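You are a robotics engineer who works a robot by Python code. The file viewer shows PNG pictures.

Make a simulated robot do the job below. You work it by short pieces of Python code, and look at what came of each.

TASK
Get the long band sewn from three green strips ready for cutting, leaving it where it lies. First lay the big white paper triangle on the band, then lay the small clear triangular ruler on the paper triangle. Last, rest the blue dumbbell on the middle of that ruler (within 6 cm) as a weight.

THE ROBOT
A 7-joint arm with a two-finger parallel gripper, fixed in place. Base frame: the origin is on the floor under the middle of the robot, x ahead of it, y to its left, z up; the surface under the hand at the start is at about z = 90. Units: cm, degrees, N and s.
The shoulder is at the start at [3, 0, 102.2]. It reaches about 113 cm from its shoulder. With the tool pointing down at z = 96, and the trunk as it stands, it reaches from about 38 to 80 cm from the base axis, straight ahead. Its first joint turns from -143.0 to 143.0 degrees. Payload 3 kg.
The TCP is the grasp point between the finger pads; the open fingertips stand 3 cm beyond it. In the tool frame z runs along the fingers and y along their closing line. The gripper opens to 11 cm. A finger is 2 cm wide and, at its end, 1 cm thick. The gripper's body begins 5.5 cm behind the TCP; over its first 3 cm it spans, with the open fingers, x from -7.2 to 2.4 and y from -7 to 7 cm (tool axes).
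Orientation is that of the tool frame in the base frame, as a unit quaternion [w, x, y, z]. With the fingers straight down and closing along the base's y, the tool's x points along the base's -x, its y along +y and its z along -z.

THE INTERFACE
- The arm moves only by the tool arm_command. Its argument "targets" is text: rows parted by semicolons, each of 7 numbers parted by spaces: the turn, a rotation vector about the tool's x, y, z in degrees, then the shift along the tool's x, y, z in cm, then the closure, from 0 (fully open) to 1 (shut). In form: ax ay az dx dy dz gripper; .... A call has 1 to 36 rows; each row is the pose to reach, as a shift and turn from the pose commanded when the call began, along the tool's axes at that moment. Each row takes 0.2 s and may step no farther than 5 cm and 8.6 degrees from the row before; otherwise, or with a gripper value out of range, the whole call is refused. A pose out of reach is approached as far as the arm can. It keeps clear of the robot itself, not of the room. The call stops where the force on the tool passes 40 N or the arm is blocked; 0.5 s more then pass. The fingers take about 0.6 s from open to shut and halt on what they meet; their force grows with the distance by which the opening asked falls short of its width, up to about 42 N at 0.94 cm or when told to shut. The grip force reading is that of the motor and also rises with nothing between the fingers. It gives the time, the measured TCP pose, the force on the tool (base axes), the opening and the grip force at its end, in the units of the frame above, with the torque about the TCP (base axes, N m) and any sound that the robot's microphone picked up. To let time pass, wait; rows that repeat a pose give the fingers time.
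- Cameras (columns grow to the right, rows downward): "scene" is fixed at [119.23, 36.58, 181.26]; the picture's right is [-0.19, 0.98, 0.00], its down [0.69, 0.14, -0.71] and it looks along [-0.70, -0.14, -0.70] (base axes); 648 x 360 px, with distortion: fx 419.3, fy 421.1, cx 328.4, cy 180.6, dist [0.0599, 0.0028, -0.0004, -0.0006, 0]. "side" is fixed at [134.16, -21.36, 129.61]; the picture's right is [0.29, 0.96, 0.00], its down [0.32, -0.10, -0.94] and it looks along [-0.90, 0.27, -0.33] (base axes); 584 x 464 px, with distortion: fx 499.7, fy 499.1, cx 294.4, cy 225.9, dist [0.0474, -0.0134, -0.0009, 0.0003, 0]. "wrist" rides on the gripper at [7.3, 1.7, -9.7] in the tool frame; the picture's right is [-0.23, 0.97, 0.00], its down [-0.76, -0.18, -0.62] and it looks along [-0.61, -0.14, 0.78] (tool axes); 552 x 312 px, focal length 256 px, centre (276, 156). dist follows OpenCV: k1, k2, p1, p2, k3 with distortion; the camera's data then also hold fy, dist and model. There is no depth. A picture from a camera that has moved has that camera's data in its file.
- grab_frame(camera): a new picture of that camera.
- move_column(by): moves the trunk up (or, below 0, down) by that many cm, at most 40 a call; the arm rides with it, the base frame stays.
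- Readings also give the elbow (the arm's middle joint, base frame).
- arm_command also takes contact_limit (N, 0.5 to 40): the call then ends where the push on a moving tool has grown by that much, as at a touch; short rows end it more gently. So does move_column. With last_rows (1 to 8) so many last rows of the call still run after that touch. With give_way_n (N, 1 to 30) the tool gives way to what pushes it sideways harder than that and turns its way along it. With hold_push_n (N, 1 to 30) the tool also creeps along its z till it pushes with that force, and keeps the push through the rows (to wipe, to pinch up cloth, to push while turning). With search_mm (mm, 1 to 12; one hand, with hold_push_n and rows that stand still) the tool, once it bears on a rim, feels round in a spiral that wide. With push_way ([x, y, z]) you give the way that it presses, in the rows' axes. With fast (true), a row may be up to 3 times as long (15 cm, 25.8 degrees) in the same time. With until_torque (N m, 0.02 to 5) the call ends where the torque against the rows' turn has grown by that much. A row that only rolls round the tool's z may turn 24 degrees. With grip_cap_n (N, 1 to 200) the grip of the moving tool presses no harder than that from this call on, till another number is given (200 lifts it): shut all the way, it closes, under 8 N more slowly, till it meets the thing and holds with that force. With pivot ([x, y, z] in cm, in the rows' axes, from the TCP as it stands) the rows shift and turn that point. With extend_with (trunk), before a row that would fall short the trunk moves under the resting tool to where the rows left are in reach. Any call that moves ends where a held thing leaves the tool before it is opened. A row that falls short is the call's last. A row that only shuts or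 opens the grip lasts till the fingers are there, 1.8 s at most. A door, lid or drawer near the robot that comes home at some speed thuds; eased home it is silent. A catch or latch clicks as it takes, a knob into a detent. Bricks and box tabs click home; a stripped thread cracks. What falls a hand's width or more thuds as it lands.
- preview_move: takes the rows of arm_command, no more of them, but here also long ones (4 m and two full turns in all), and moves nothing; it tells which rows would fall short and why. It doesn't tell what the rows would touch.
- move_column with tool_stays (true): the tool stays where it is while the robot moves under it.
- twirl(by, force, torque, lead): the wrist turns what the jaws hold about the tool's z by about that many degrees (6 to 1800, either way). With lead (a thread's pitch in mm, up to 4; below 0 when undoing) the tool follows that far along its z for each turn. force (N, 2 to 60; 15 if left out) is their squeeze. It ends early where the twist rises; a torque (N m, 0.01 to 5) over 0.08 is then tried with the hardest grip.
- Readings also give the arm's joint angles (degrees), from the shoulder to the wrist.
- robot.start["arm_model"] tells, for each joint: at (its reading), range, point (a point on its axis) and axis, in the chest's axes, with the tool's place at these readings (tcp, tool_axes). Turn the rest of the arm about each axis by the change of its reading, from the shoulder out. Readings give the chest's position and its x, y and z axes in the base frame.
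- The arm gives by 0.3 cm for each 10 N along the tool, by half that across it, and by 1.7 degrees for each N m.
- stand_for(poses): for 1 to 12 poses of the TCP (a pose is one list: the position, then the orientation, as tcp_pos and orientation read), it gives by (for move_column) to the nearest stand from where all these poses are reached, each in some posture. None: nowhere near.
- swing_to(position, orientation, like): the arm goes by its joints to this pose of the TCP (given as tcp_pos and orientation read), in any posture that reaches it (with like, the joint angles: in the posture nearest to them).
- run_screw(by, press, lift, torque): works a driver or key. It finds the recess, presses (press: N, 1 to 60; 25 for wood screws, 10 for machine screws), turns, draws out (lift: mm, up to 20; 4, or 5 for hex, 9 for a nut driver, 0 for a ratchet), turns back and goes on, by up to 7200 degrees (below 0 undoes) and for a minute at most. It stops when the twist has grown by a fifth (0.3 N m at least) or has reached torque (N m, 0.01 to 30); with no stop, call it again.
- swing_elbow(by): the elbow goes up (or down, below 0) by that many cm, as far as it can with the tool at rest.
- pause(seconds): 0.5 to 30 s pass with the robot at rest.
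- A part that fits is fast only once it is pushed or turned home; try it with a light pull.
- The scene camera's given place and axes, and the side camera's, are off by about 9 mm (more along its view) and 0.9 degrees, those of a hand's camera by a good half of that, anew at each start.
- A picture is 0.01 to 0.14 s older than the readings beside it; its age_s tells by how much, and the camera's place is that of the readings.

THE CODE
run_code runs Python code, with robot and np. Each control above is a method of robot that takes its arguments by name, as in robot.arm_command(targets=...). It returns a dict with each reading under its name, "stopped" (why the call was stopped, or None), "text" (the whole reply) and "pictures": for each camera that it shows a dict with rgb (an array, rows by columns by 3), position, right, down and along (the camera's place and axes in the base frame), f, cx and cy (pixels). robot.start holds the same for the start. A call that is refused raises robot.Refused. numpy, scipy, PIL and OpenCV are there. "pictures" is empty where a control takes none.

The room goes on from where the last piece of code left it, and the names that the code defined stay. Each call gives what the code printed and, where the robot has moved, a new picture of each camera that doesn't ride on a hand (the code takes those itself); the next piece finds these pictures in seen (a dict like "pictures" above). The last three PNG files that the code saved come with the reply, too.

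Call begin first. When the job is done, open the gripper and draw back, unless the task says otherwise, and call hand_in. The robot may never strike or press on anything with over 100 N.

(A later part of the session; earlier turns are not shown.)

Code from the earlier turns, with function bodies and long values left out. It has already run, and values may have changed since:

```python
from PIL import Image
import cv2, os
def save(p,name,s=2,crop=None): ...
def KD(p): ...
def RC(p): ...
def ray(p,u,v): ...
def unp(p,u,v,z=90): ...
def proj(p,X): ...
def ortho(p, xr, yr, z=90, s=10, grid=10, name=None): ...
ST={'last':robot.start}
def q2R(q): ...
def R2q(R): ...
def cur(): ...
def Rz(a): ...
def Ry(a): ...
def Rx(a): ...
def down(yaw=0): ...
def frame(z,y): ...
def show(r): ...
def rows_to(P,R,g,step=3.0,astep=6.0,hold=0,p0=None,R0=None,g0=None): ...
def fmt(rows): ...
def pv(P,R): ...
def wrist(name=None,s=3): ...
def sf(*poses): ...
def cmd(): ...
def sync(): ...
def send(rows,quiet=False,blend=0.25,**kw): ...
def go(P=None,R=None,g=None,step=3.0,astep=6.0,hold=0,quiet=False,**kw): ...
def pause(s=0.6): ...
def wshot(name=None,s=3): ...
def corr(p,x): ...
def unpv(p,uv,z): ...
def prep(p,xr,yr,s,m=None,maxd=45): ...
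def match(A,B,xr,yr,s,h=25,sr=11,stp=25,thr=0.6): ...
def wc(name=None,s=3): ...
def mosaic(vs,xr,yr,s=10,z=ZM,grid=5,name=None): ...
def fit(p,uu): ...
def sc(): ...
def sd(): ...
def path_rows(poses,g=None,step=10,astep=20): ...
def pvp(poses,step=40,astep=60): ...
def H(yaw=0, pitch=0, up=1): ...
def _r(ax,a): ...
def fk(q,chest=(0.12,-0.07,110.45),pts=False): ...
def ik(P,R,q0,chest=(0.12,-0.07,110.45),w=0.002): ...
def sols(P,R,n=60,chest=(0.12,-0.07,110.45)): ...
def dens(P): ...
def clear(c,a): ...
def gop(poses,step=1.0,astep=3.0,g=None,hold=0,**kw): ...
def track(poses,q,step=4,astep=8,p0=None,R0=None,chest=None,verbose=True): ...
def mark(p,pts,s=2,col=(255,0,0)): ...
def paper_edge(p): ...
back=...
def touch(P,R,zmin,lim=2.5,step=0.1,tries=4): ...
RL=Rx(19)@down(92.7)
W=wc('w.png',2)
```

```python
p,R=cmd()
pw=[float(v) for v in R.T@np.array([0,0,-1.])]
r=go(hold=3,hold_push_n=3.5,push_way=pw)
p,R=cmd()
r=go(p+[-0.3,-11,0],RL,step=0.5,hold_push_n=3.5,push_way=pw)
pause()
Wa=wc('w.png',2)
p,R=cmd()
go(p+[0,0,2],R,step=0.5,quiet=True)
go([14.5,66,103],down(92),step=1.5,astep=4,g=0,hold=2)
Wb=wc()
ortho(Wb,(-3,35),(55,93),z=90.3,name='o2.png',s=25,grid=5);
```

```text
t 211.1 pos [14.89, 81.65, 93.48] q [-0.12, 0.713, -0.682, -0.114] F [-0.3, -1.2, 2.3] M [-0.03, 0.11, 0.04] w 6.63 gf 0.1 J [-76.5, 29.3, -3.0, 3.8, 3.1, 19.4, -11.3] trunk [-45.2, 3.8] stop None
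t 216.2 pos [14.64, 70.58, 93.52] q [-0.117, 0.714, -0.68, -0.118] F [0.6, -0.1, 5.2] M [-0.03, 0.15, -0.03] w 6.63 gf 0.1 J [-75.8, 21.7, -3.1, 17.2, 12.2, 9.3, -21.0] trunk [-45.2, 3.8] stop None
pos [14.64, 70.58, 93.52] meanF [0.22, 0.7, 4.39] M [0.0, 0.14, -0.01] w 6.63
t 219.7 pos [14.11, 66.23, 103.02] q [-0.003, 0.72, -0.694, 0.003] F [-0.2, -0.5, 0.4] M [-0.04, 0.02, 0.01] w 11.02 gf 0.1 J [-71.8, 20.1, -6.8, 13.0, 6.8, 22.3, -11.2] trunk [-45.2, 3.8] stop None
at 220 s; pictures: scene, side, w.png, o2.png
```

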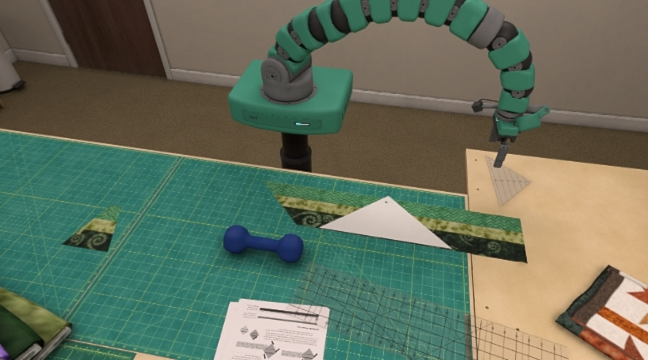

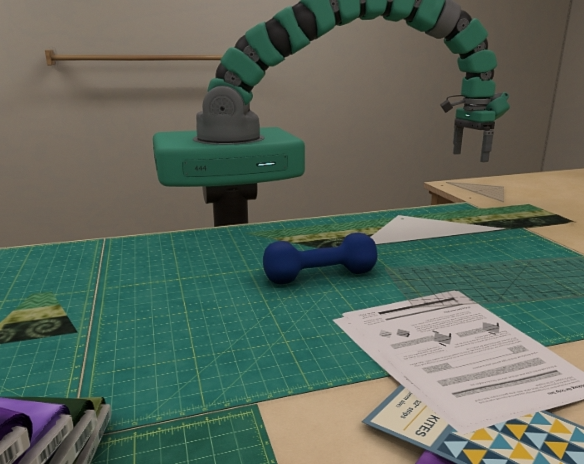

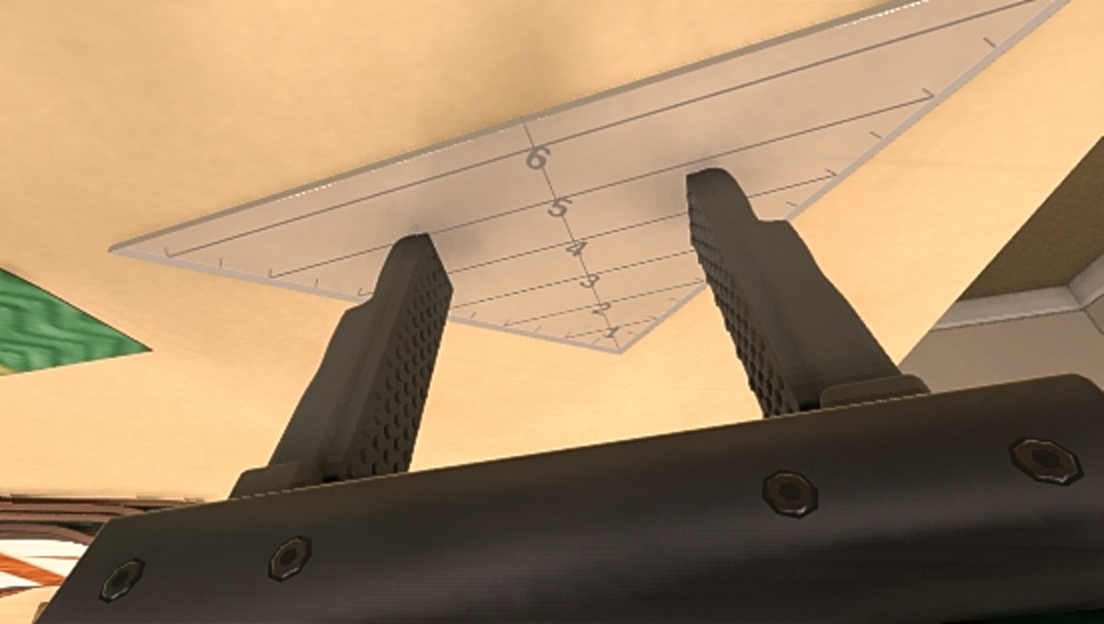

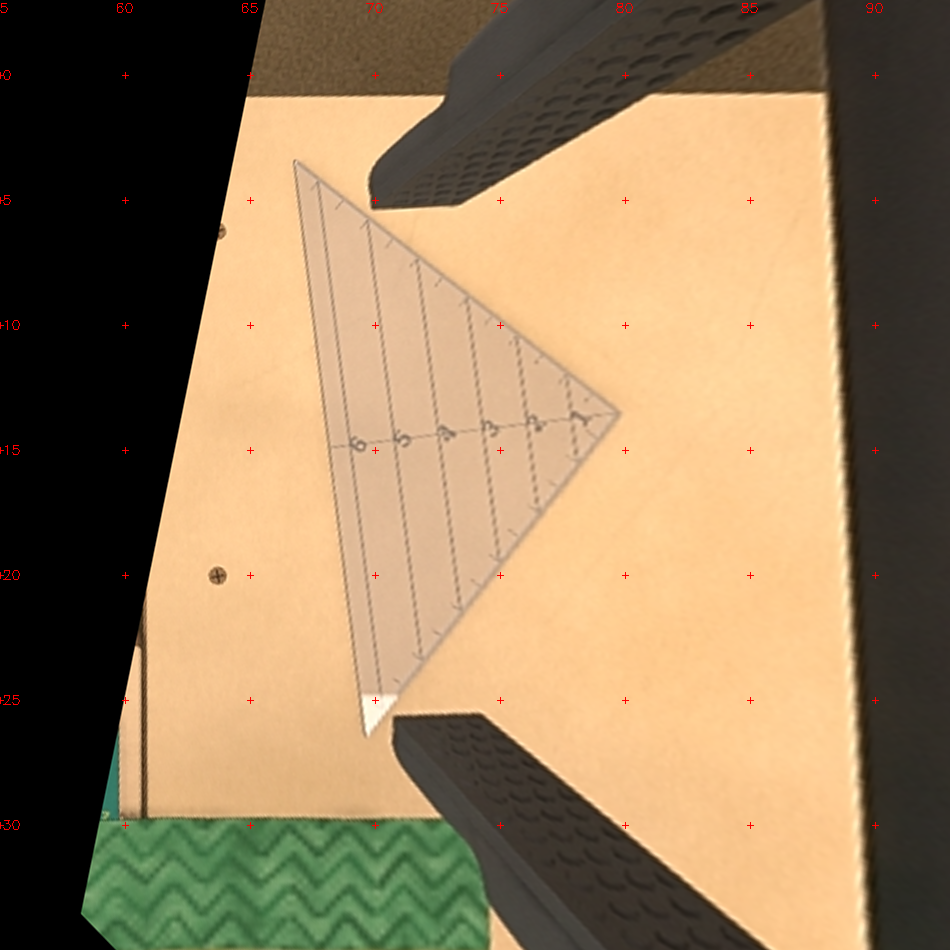

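```python
R1=np.array([3.4,66.8]); R3=np.array([26.5,69.65]); RA=np.array([13.5,79.8])
def graspgeom(R1,R3,RA,s):
    u=(R3-R1)/np.linalg.norm(R3-R1); v=(RA-R1)/np.linalg.norm(RA-R1); b=(u+v)/np.linalg.norm(u+v)
    half=np.arccos(u@b); c=(R1+R3+RA)/3
    print('half',np.degrees(half).round(1),'s centroid',((c-R1)@b).round(2),'width',(2*(s+1)*np.tan(half)).round(2))
    return R1+b*s,np.degrees(np.arctan2(b[1],b[0]))
gp,gy=graspgeom(R1,R3,RA,10.9); print(gp,gy)
go([gp[0],gp[1],98],down(gy),step=1.5,astep=5,hold=1)
go([gp[0],gp[1],94.0],down(gy),step=0.8,hold=2)
W=wc('w.png',3)
im=ortho(W,(-2,30),(60,85),z=90.3,s=35,grid=5)
p,R=cur()
for sy in (-1,1):
    c=[p+R@np.array([sx,sy*w_,3]) for sx,w_ in ((-1,5.5),(1,5.5),(1,6.5),(-1,6.5))]
    cv2.polylines(im,[np.array([[(q_[1]-60)*35,(q_[0]+2)*35] for q_ in c]).astype(np.int32)],True,(0,0,255),1)
Image.fromarray(im).save('o2.png')
```

```text
half 22.6 s centroid 12.23 width 9.89
[12.88 72.18] 29.594478997290434
t 222.9 pos [12.79, 72.11, 97.9] q [0.002, -0.255, 0.967, -0.002] F [0.0, -0.1, 0.1] M [0.0, 0.01, 0.0] w 11.02 gf 0.2 J [-76.9, 25.6, -3.8, 6.7, 1.5, 25.6, 54.5] trunk [-45.2, 3.8] stop None
t 224.3 pos [12.95, 72.21, 93.86] q [0.002, -0.255, 0.967, -0.002] F [0.7, 0.2, -0.4] M [-0.01, 0.02, -0.02] w 11.02 gf 0.0 J [-76.4, 26.7, -4.1, 6.7, 1.2, 24.4, 54.6] trunk [-45.2, 3.8] stop None
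at 224 s; pictures: scene, side, w.png, o2.png
```

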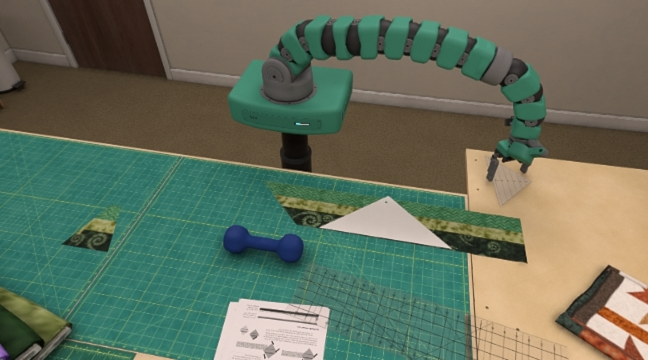

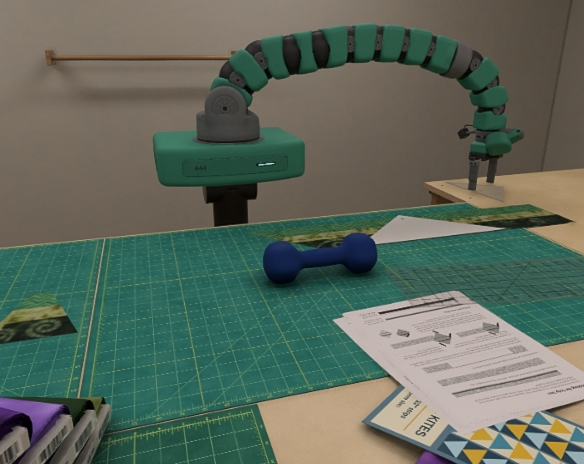

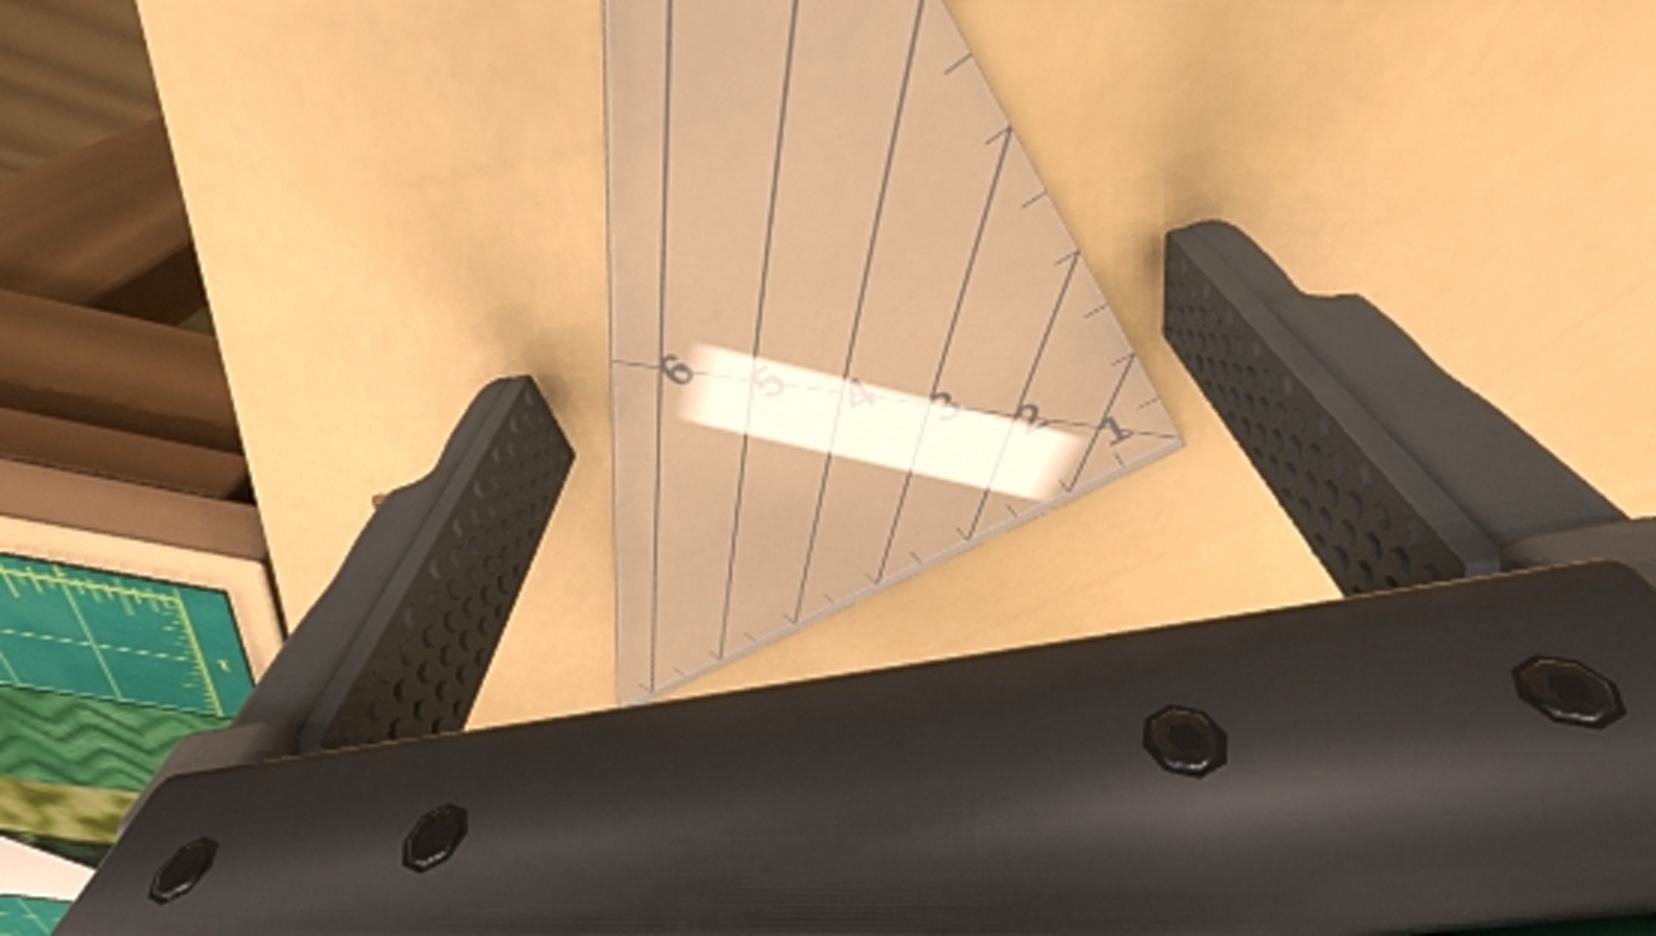

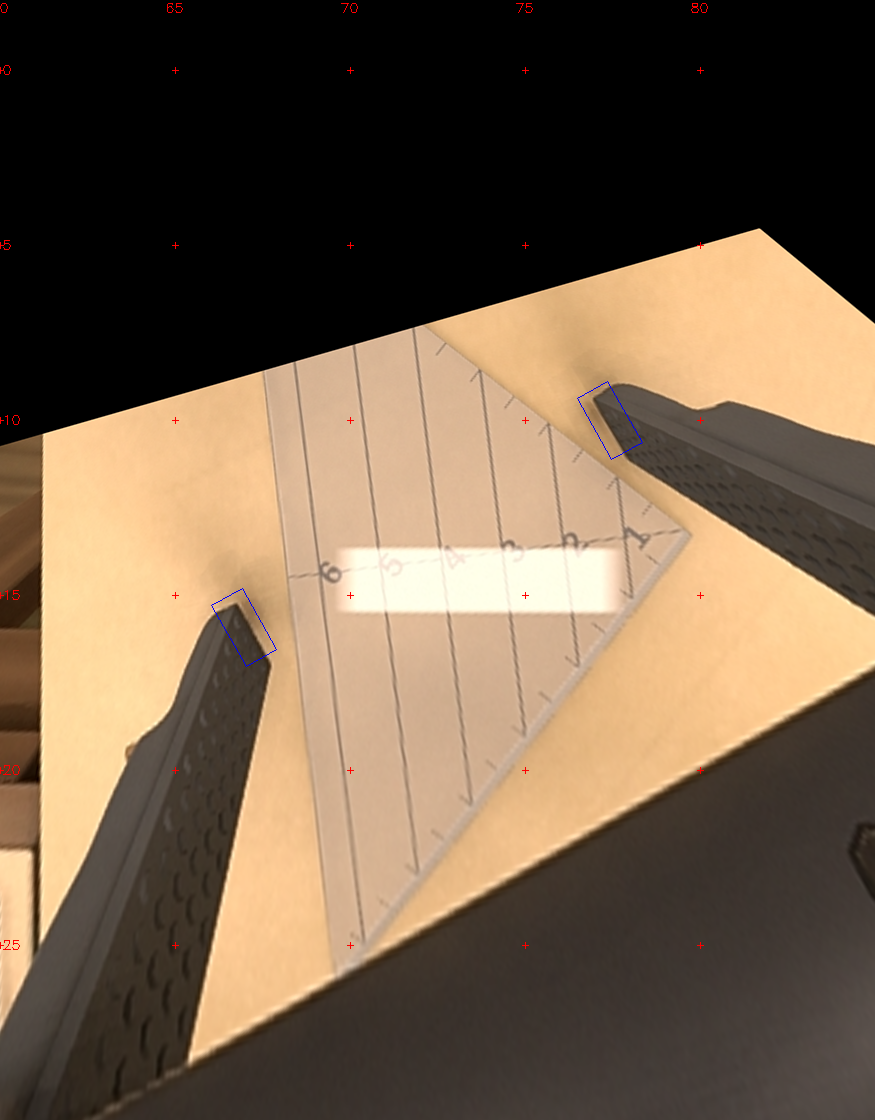

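```python
rt=touch([gp[0]+0.05,gp[1]+0.03],down(gy),92.6,lim=2.0,step=0.08)
Wa=wc()
r=send([[0,0,0,0,0,0,g] for g in (0.04,0.08,0.12,0.16,0.2,0.25,0.25,0.25)],grip_cap_n=10)
pause(1.0)
Wb=wc()
Image.fromarray(np.vstack([cv2.resize(w['rgb'][:250],None,fx=2.5,fy=2.5,interpolation=cv2.INTER_CUBIC) for w in (Wa,Wb)])).save('w.png')
```

```text
touch [13.07, 72.22, 93.02] [0.54, 0.14, 1.94] [0.09, 0.02, -0.07] stopped
t 230.3 pos [13.07, 72.22, 93.01] q [0.0, -0.254, 0.967, 0.0] F [-0.5, -0.7, 1.9] M [-0.05, -0.04, 0.05] w 10.0 gf 9.5 J [-76.3, 27.0, -4.2, 6.6, 1.3, 24.1, 54.6] trunk [-45.2, 3.8] stop None
pos [13.07, 72.22, 93.01] meanF [0.18, -0.25, 1.78] M [-0.01, 0.02, 0.02] w 10.0
at 231 s; pictures: scene, side, w.png
```

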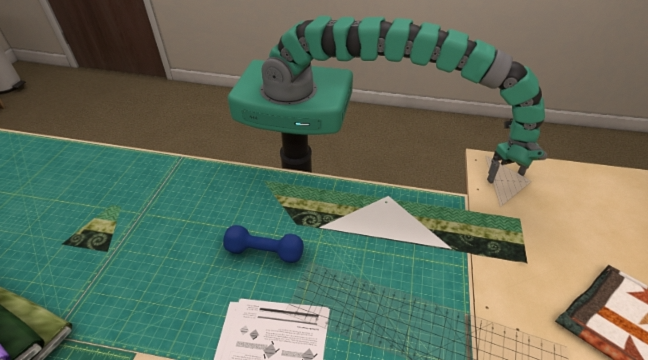

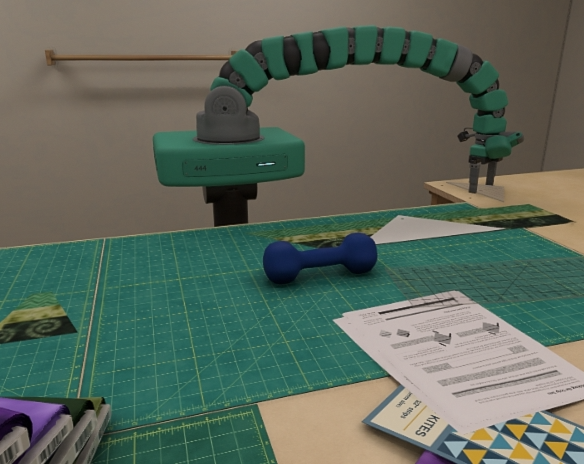

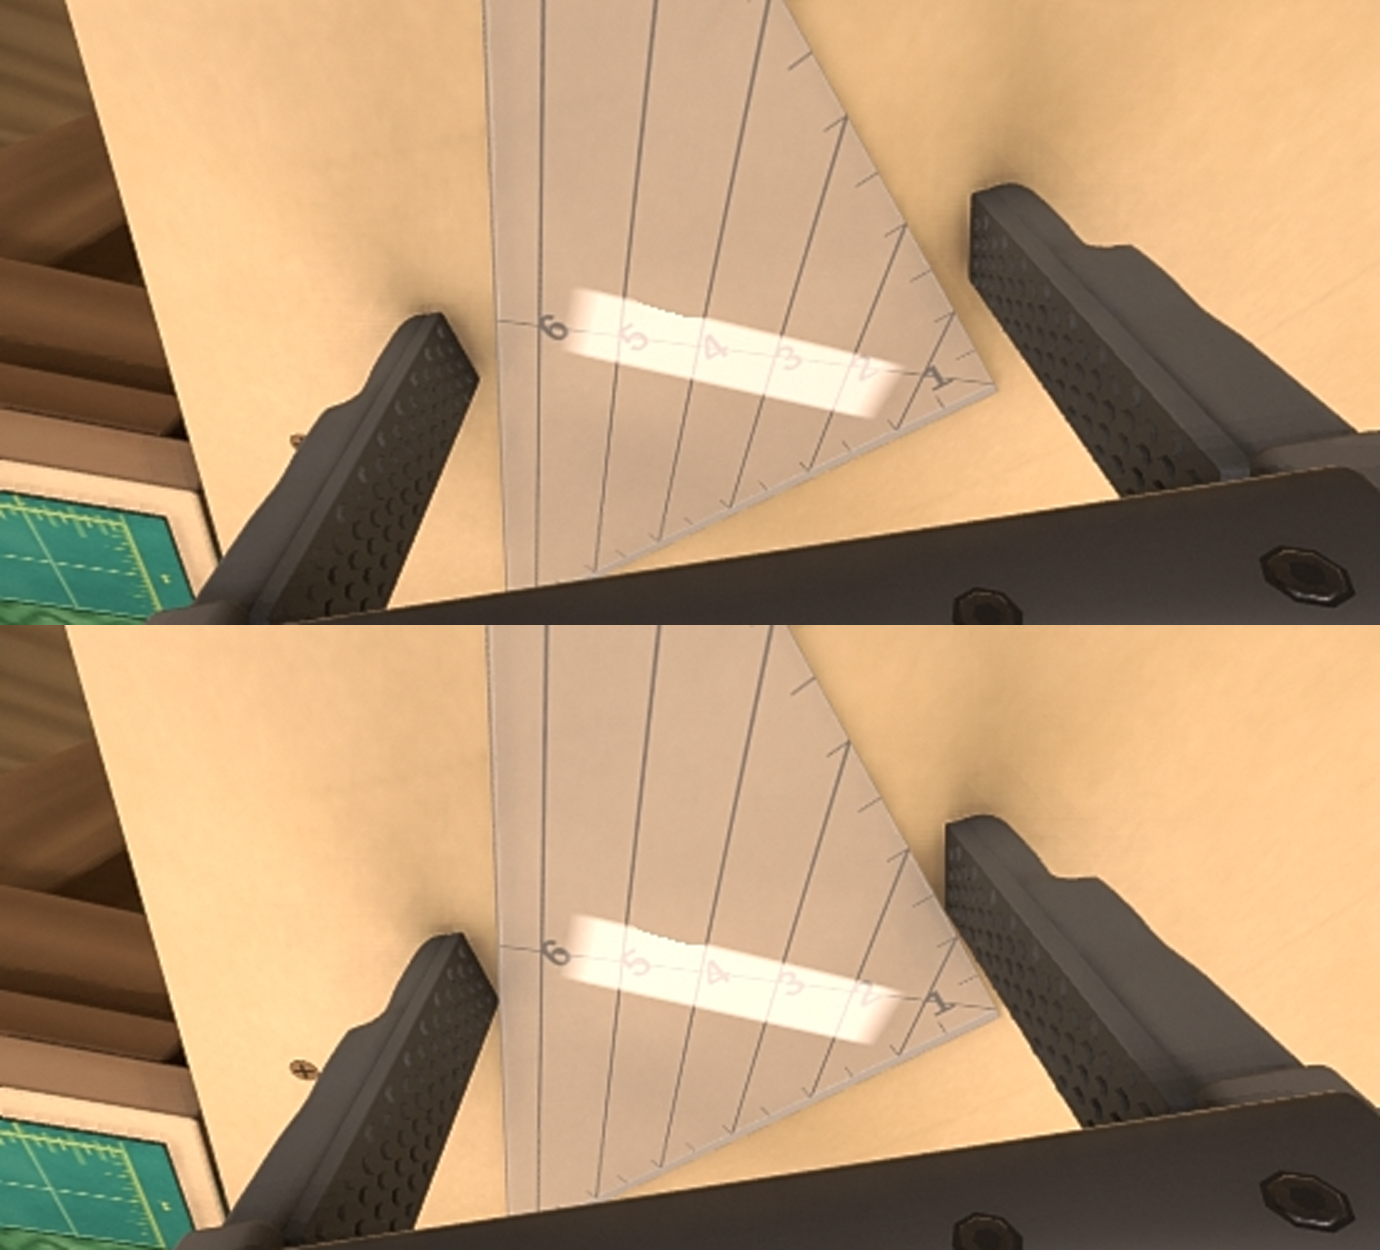

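```python
p,R=cmd(); pg=cur()
r=go(p+[0,0,1.6],down(gy),step=0.2,hold=1)
Wc=wc()
pause(4.0)
Wd=wc()
Image.fromarray(np.vstack([cv2.resize(w['rgb'][:250],None,fx=2.5,fy=2.5,interpolation=cv2.INTER_CUBIC) for w in (Wc,Wd)])).save('w.png')
save(sd(),'o1.png',8,(420,140,560,220))
```

```text
t 233.4 pos [13.09, 72.15, 94.38] q [0.0, -0.254, 0.967, 0.0] F [0.3, 0.6, -0.7] M [0.01, 0.03, -0.01] w 10.0 gf 9.2 J [-76.1, 26.5, -4.3, 6.8, 1.6, 24.4, 54.6] trunk [-45.2, 3.8] stop None
pos [13.08, 72.14, 94.37] meanF [-0.08, 0.12, -0.5] M [-0.02, 0.01, 0.01] w 10.0
at 237 s; pictures: scene, side, w.png, o1.png
```

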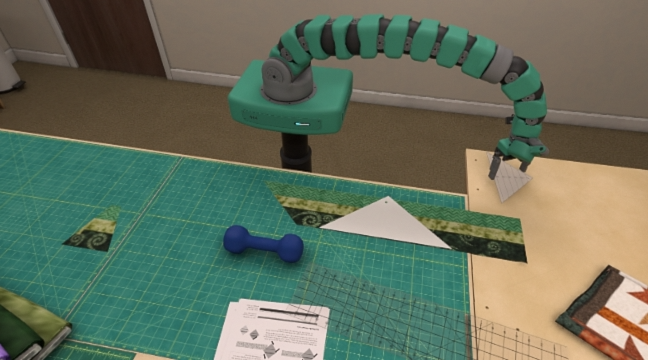

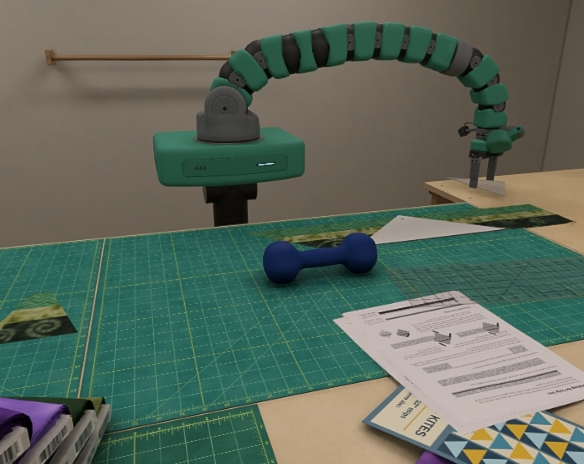

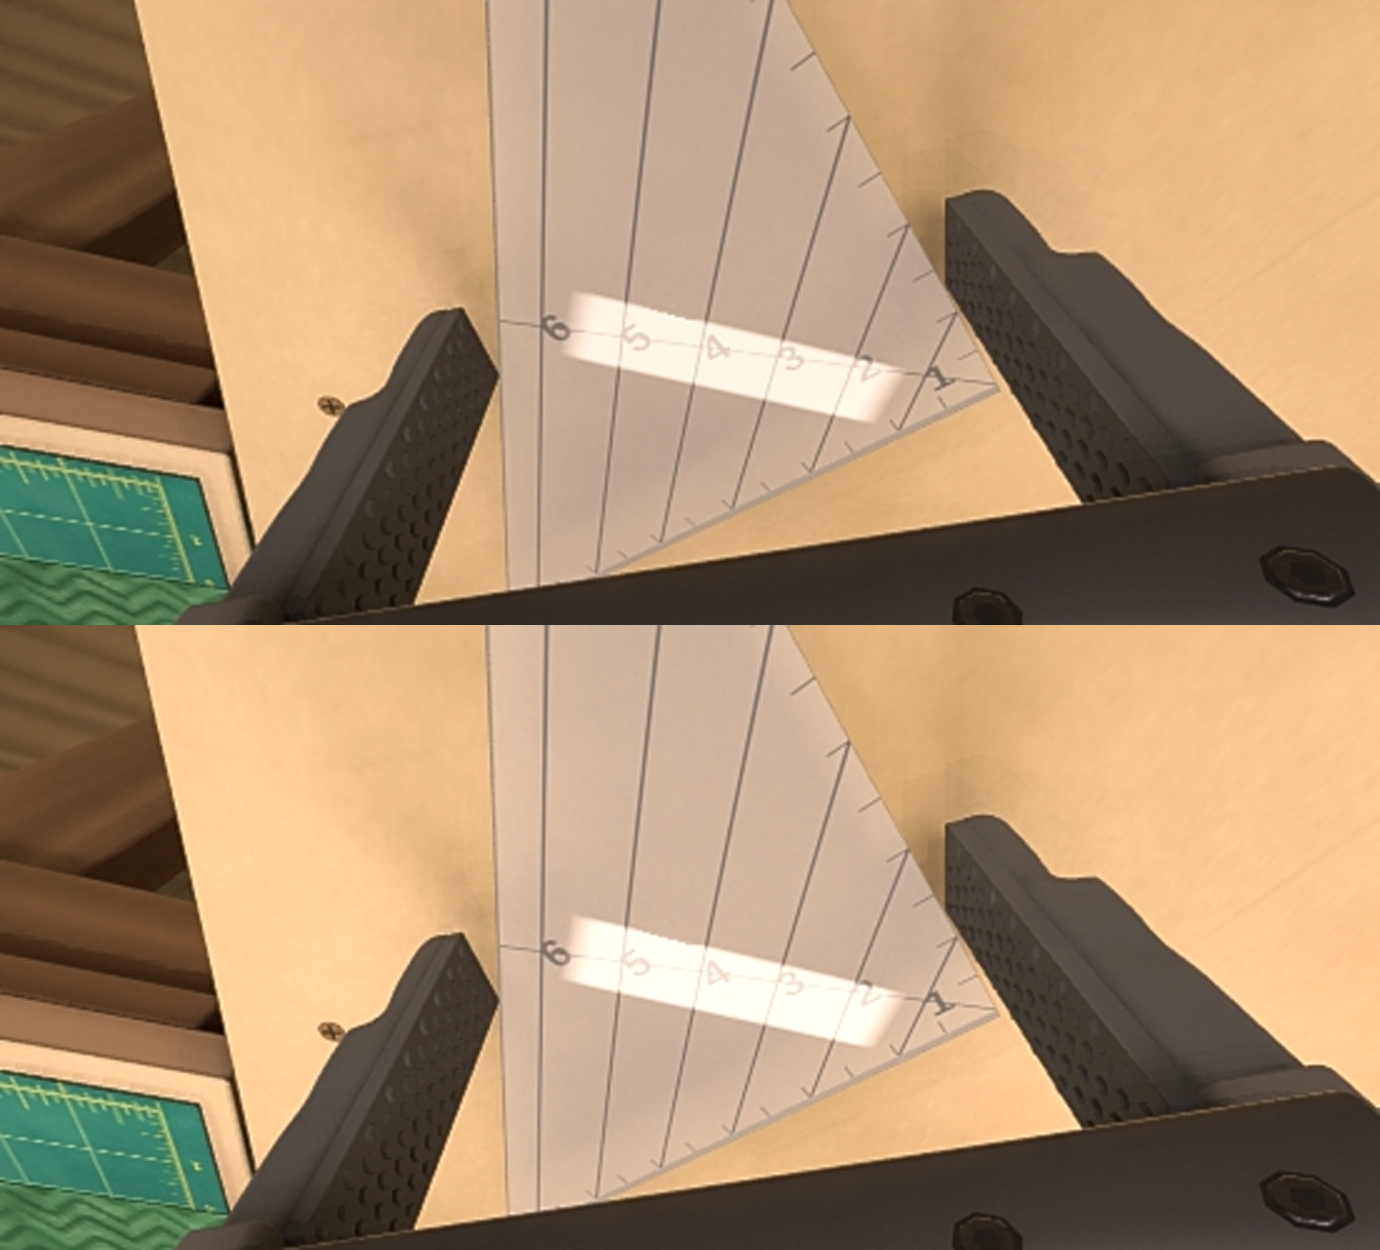

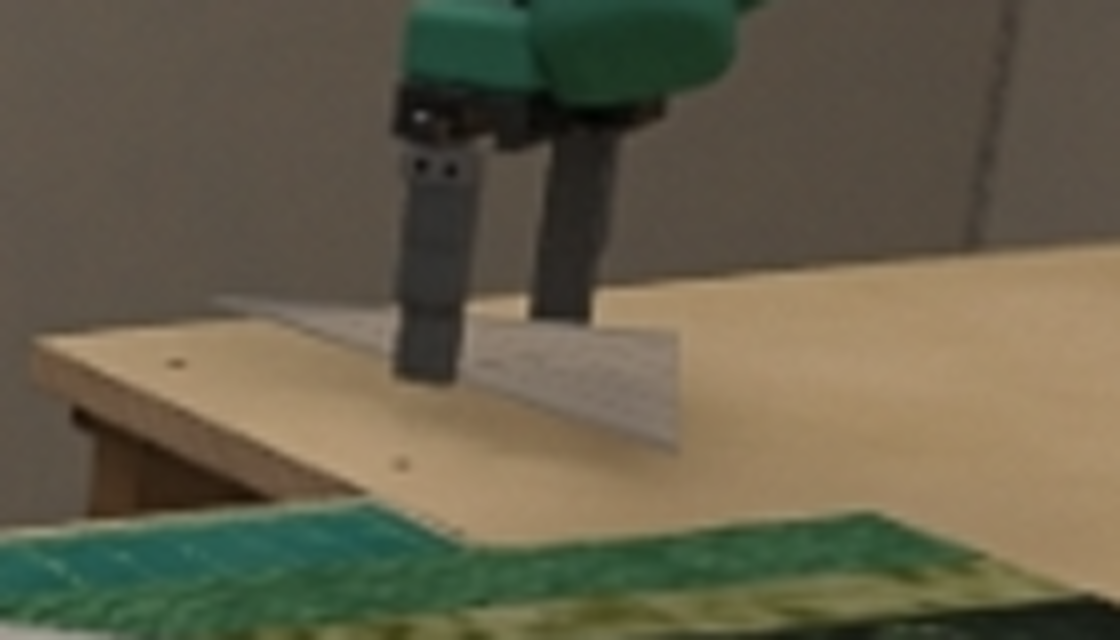

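```python
cen=(R1+R3+RA)/3; dth=90-np.degrees(np.arctan2(*(R3-R1)[::-1]))
off=Rz(dth)[:2,:2]@(pg[0][:2]-cen); tgt=np.array([39.9,37.4])+off; ty=gy+dth
print(tgt,ty)
way=[([14,71,96],down(gy)),([36,62,96],down(gy+35)),([tgt[0],tgt[1],96],down(ty))]
r=pvp(way,step=6,astep=12)
for P,R in way:
    r=go(P,R,step=0.9,astep=1.8)
    if r['stopped'] or r['grip_width']<9.5: break
W=wc('w.png',2.5)
ortho(sc(),(15,60),(0,80),z=90.4,name='o2.png',s=15,grid=5);
```

```text
[39.59 36.03] 112.56106253759548
[1, 5, 10] every row is in reach
t 238.3 pos [13.93, 70.94, 95.84] q [-0.001, -0.255, 0.967, -0.002] F [0.5, 0.6, -0.4] M [0.0, 0.01, 0.01] w 10.0 gf 9.6 J [-75.5, 25.3, -4.2, 8.1, 2.0, 23.9, 53.5] trunk [-45.2, 3.8] stop None
t 244.1 pos [35.82, 62.04, 96.06] q [0.001, -0.533, 0.846, -0.003] F [-0.4, -0.5, -0.7] M [-0.01, 0.03, 0.01] w 10.0 gf 9.2 J [-58.0, 24.0, -3.2, 10.4, 1.7, 22.2, -1.1] trunk [-45.2, 3.8] stop None
t 250.6 pos [39.45, 35.99, 96.26] q [0.0, 0.832, -0.554, -0.001] F [-1.4, -1.0, -1.8] M [-0.02, 0.0, 0.02] w 10.0 gf 9.4 J [-48.3, 15.1, 5.4, 26.1, -14.6, 10.2, -59.5] trunk [-45.2, 3.8] stop None
at 251 s; pictures: scene, side, w.png, o2.png
```

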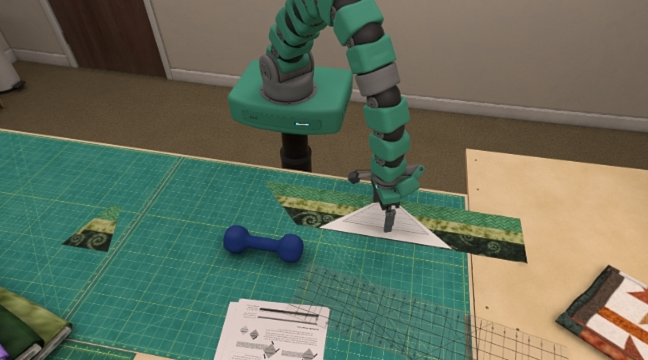

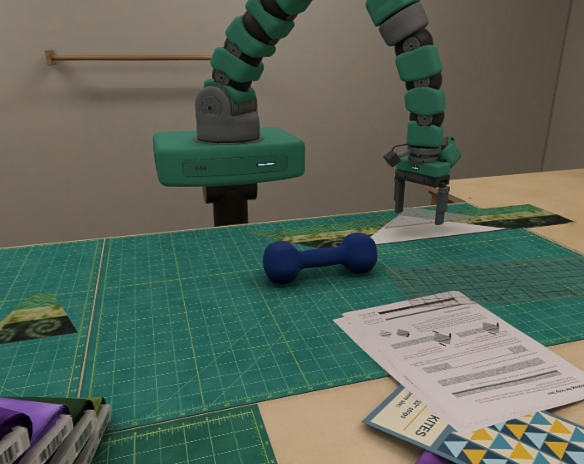

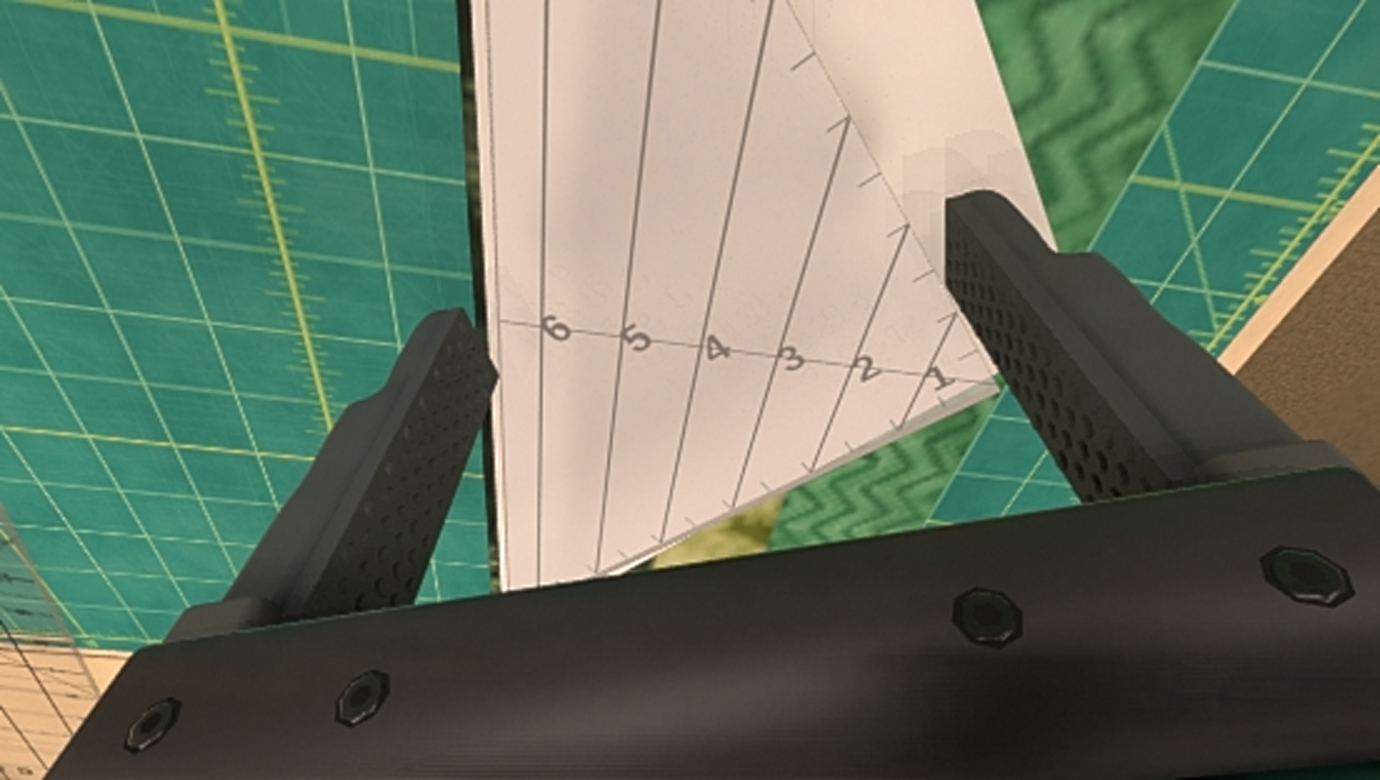

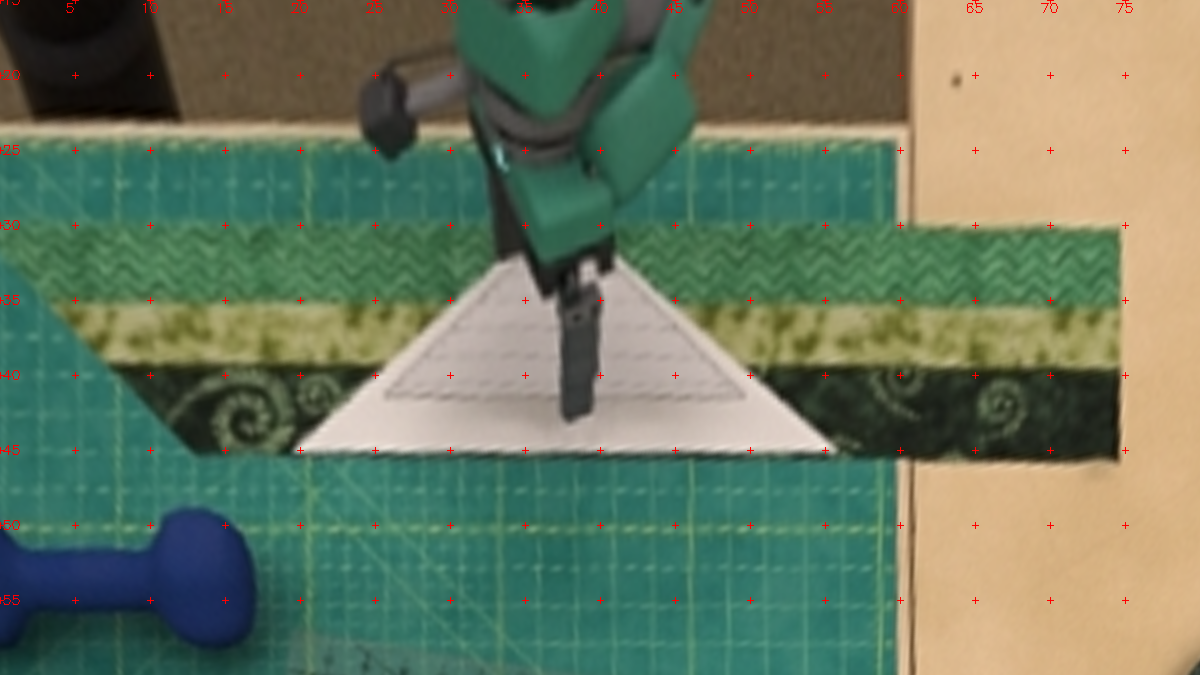

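```python
go([tgt[0],tgt[1],94.2],down(ty),step=0.5,hold=1)
r0=pause(1.0)
r=go([tgt[0],tgt[1],93.15],down(ty),step=0.05,contact_limit=1.8)
pause(1.0)
W=wc('w.png',2.5)
```

```text
t 251.7 pos [39.65, 36.07, 94.28] q [0.001, 0.832, -0.554, -0.002] F [0.1, 0.0, -0.8] M [-0.03, 0.03, 0.0] w 10.0 gf 9.3 J [-48.3, 16.0, 5.3, 26.0, -14.6, 9.6, -59.3] trunk [-45.2, 3.8] stop None
pos [39.67, 36.08, 94.33] meanF [-0.01, 0.24, -0.56] M [-0.01, 0.0, 0.04] w 9.99
t 257.5 pos [39.59, 36.11, 93.33] q [0.0, 0.832, -0.554, -0.001] F [0.7, 0.1, 1.3] M [0.0, 0.0, 0.01] w 9.99 gf 9.5 J [-48.2, 16.3, 5.2, 26.0, -14.7, 9.1, -59.3] trunk [-45.2, 3.8] stop stopped in row 22: the force on the tool changed by as much as was asked; the commanded pose now lies on the row's line, as far along as the tool got
pos [39.59, 36.11, 93.33] meanF [0.09, 0.68, 0.7] M [0.02, -0.01, 0.01] w 9.99
at 259 s; pictures: scene, side, w.png
```

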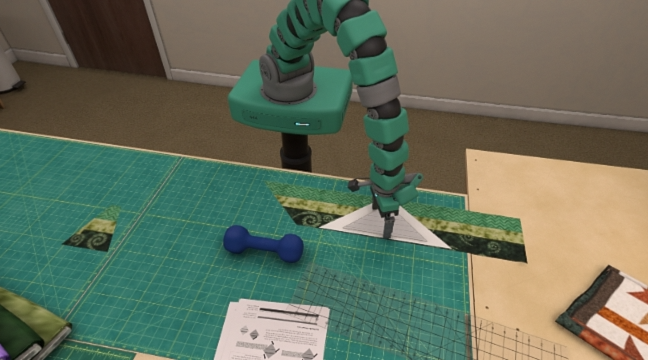

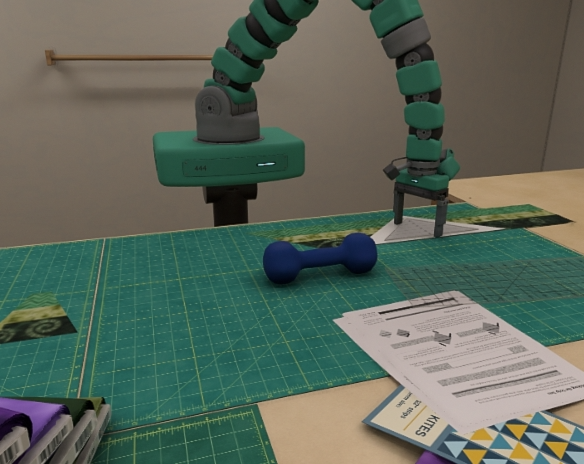

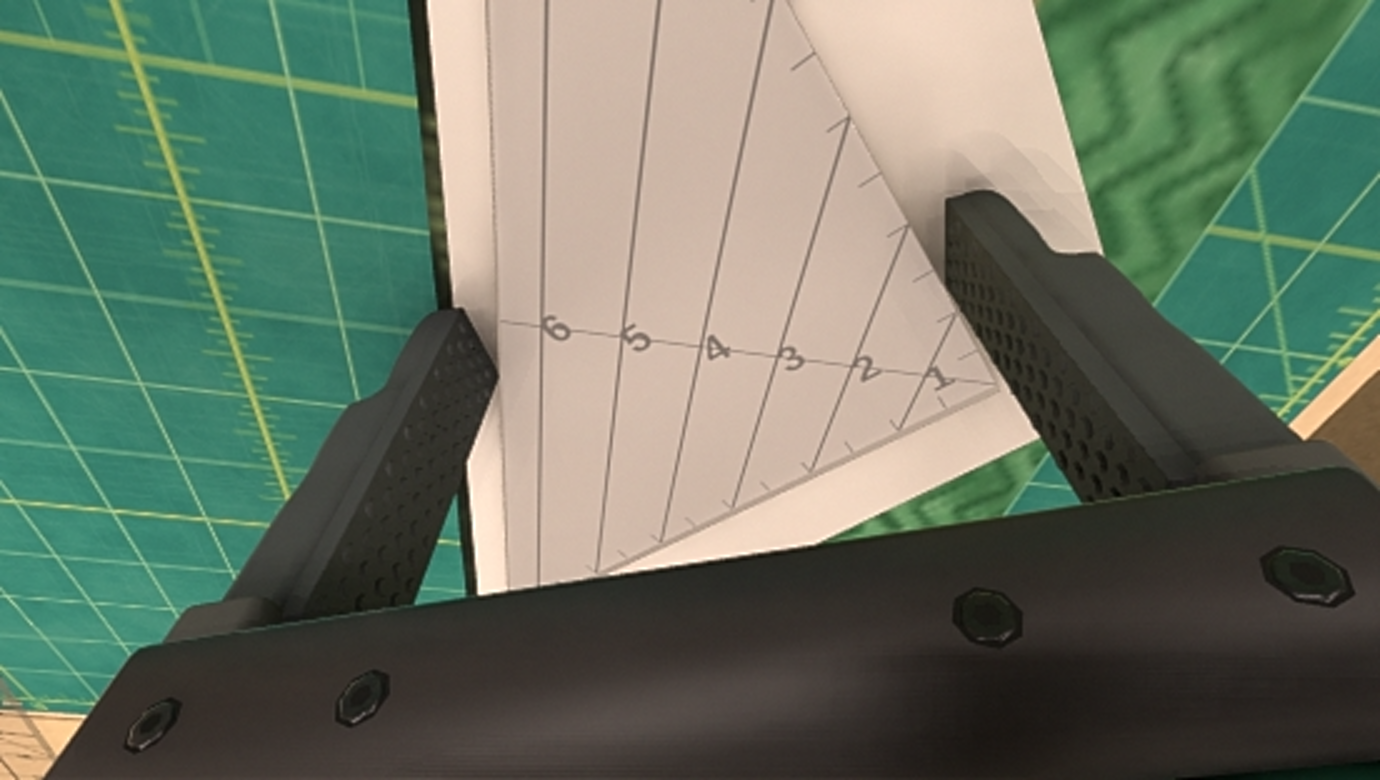

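```python
r=send([[0,0,0,0,0,-0.08,0.25]]*3)
pause(0.6)
r=send([[0,0,0,0,0,0,g] for g in (0.04,0.04,0.04,0.04)])
p,R=cmd()
go(p+[0,0,2],R,step=0.4,g=0.04)
go([41,30,106],down(90),step=2,g=0,hold=2)
W=wc('w.png',2.5)
ortho(W,(22,52),(15,62),z=90.5,name='o1.png',s=25,grid=5);
ortho(sc(),(15,70),(-10,80),z=90.4,name='o2.png',s=15,grid=5);
```

```text
t 259.2 pos [39.59, 36.11, 93.33] q [0.0, 0.832, -0.554, -0.001] F [-0.8, -0.1, 0.9] M [0.01, 0.01, 0.02] w 9.99 gf 9.1 J [-48.2, 16.3, 5.2, 26.0, -14.7, 9.1, -59.3] trunk [-45.2, 3.8] stop None
pos [39.59, 36.11, 93.33] meanF [-0.07, 0.43, 0.95] M [0.01, -0.01, 0.0] w 9.99
t 261.0 pos [39.64, 36.12, 93.35] q [0.001, 0.832, -0.554, -0.002] F [0.2, -0.7, 0.3] M [0.0, 0.02, 0.01] w 10.6 gf 0.1 J [-48.2, 16.3, 5.2, 26.0, -14.7, 9.2, -59.3] trunk [-45.2, 3.8] stop None
t 263.1 pos [39.71, 36.2, 95.46] q [0.0, 0.832, -0.554, -0.001] F [0.1, 0.2, -0.3] M [-0.05, 0.0, -0.01] w 10.6 gf 0.0 J [-48.4, 15.5, 5.4, 26.0, -14.6, 10.0, -59.4] trunk [-45.2, 3.8] stop None
t 265.1 pos [40.88, 29.88, 105.82] q [0.002, -0.706, 0.708, -0.002] F [0.3, 0.1, 0.2] M [0.0, -0.01, -0.01] w 10.99 gf 0.1 J [-40.4, 10.3, 3.2, 27.5, -9.1, 13.0, -45.6] trunk [-45.2, 3.8] stop None
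at 265 s; pictures: scene, side, w.png, o1.png, o2.png
```

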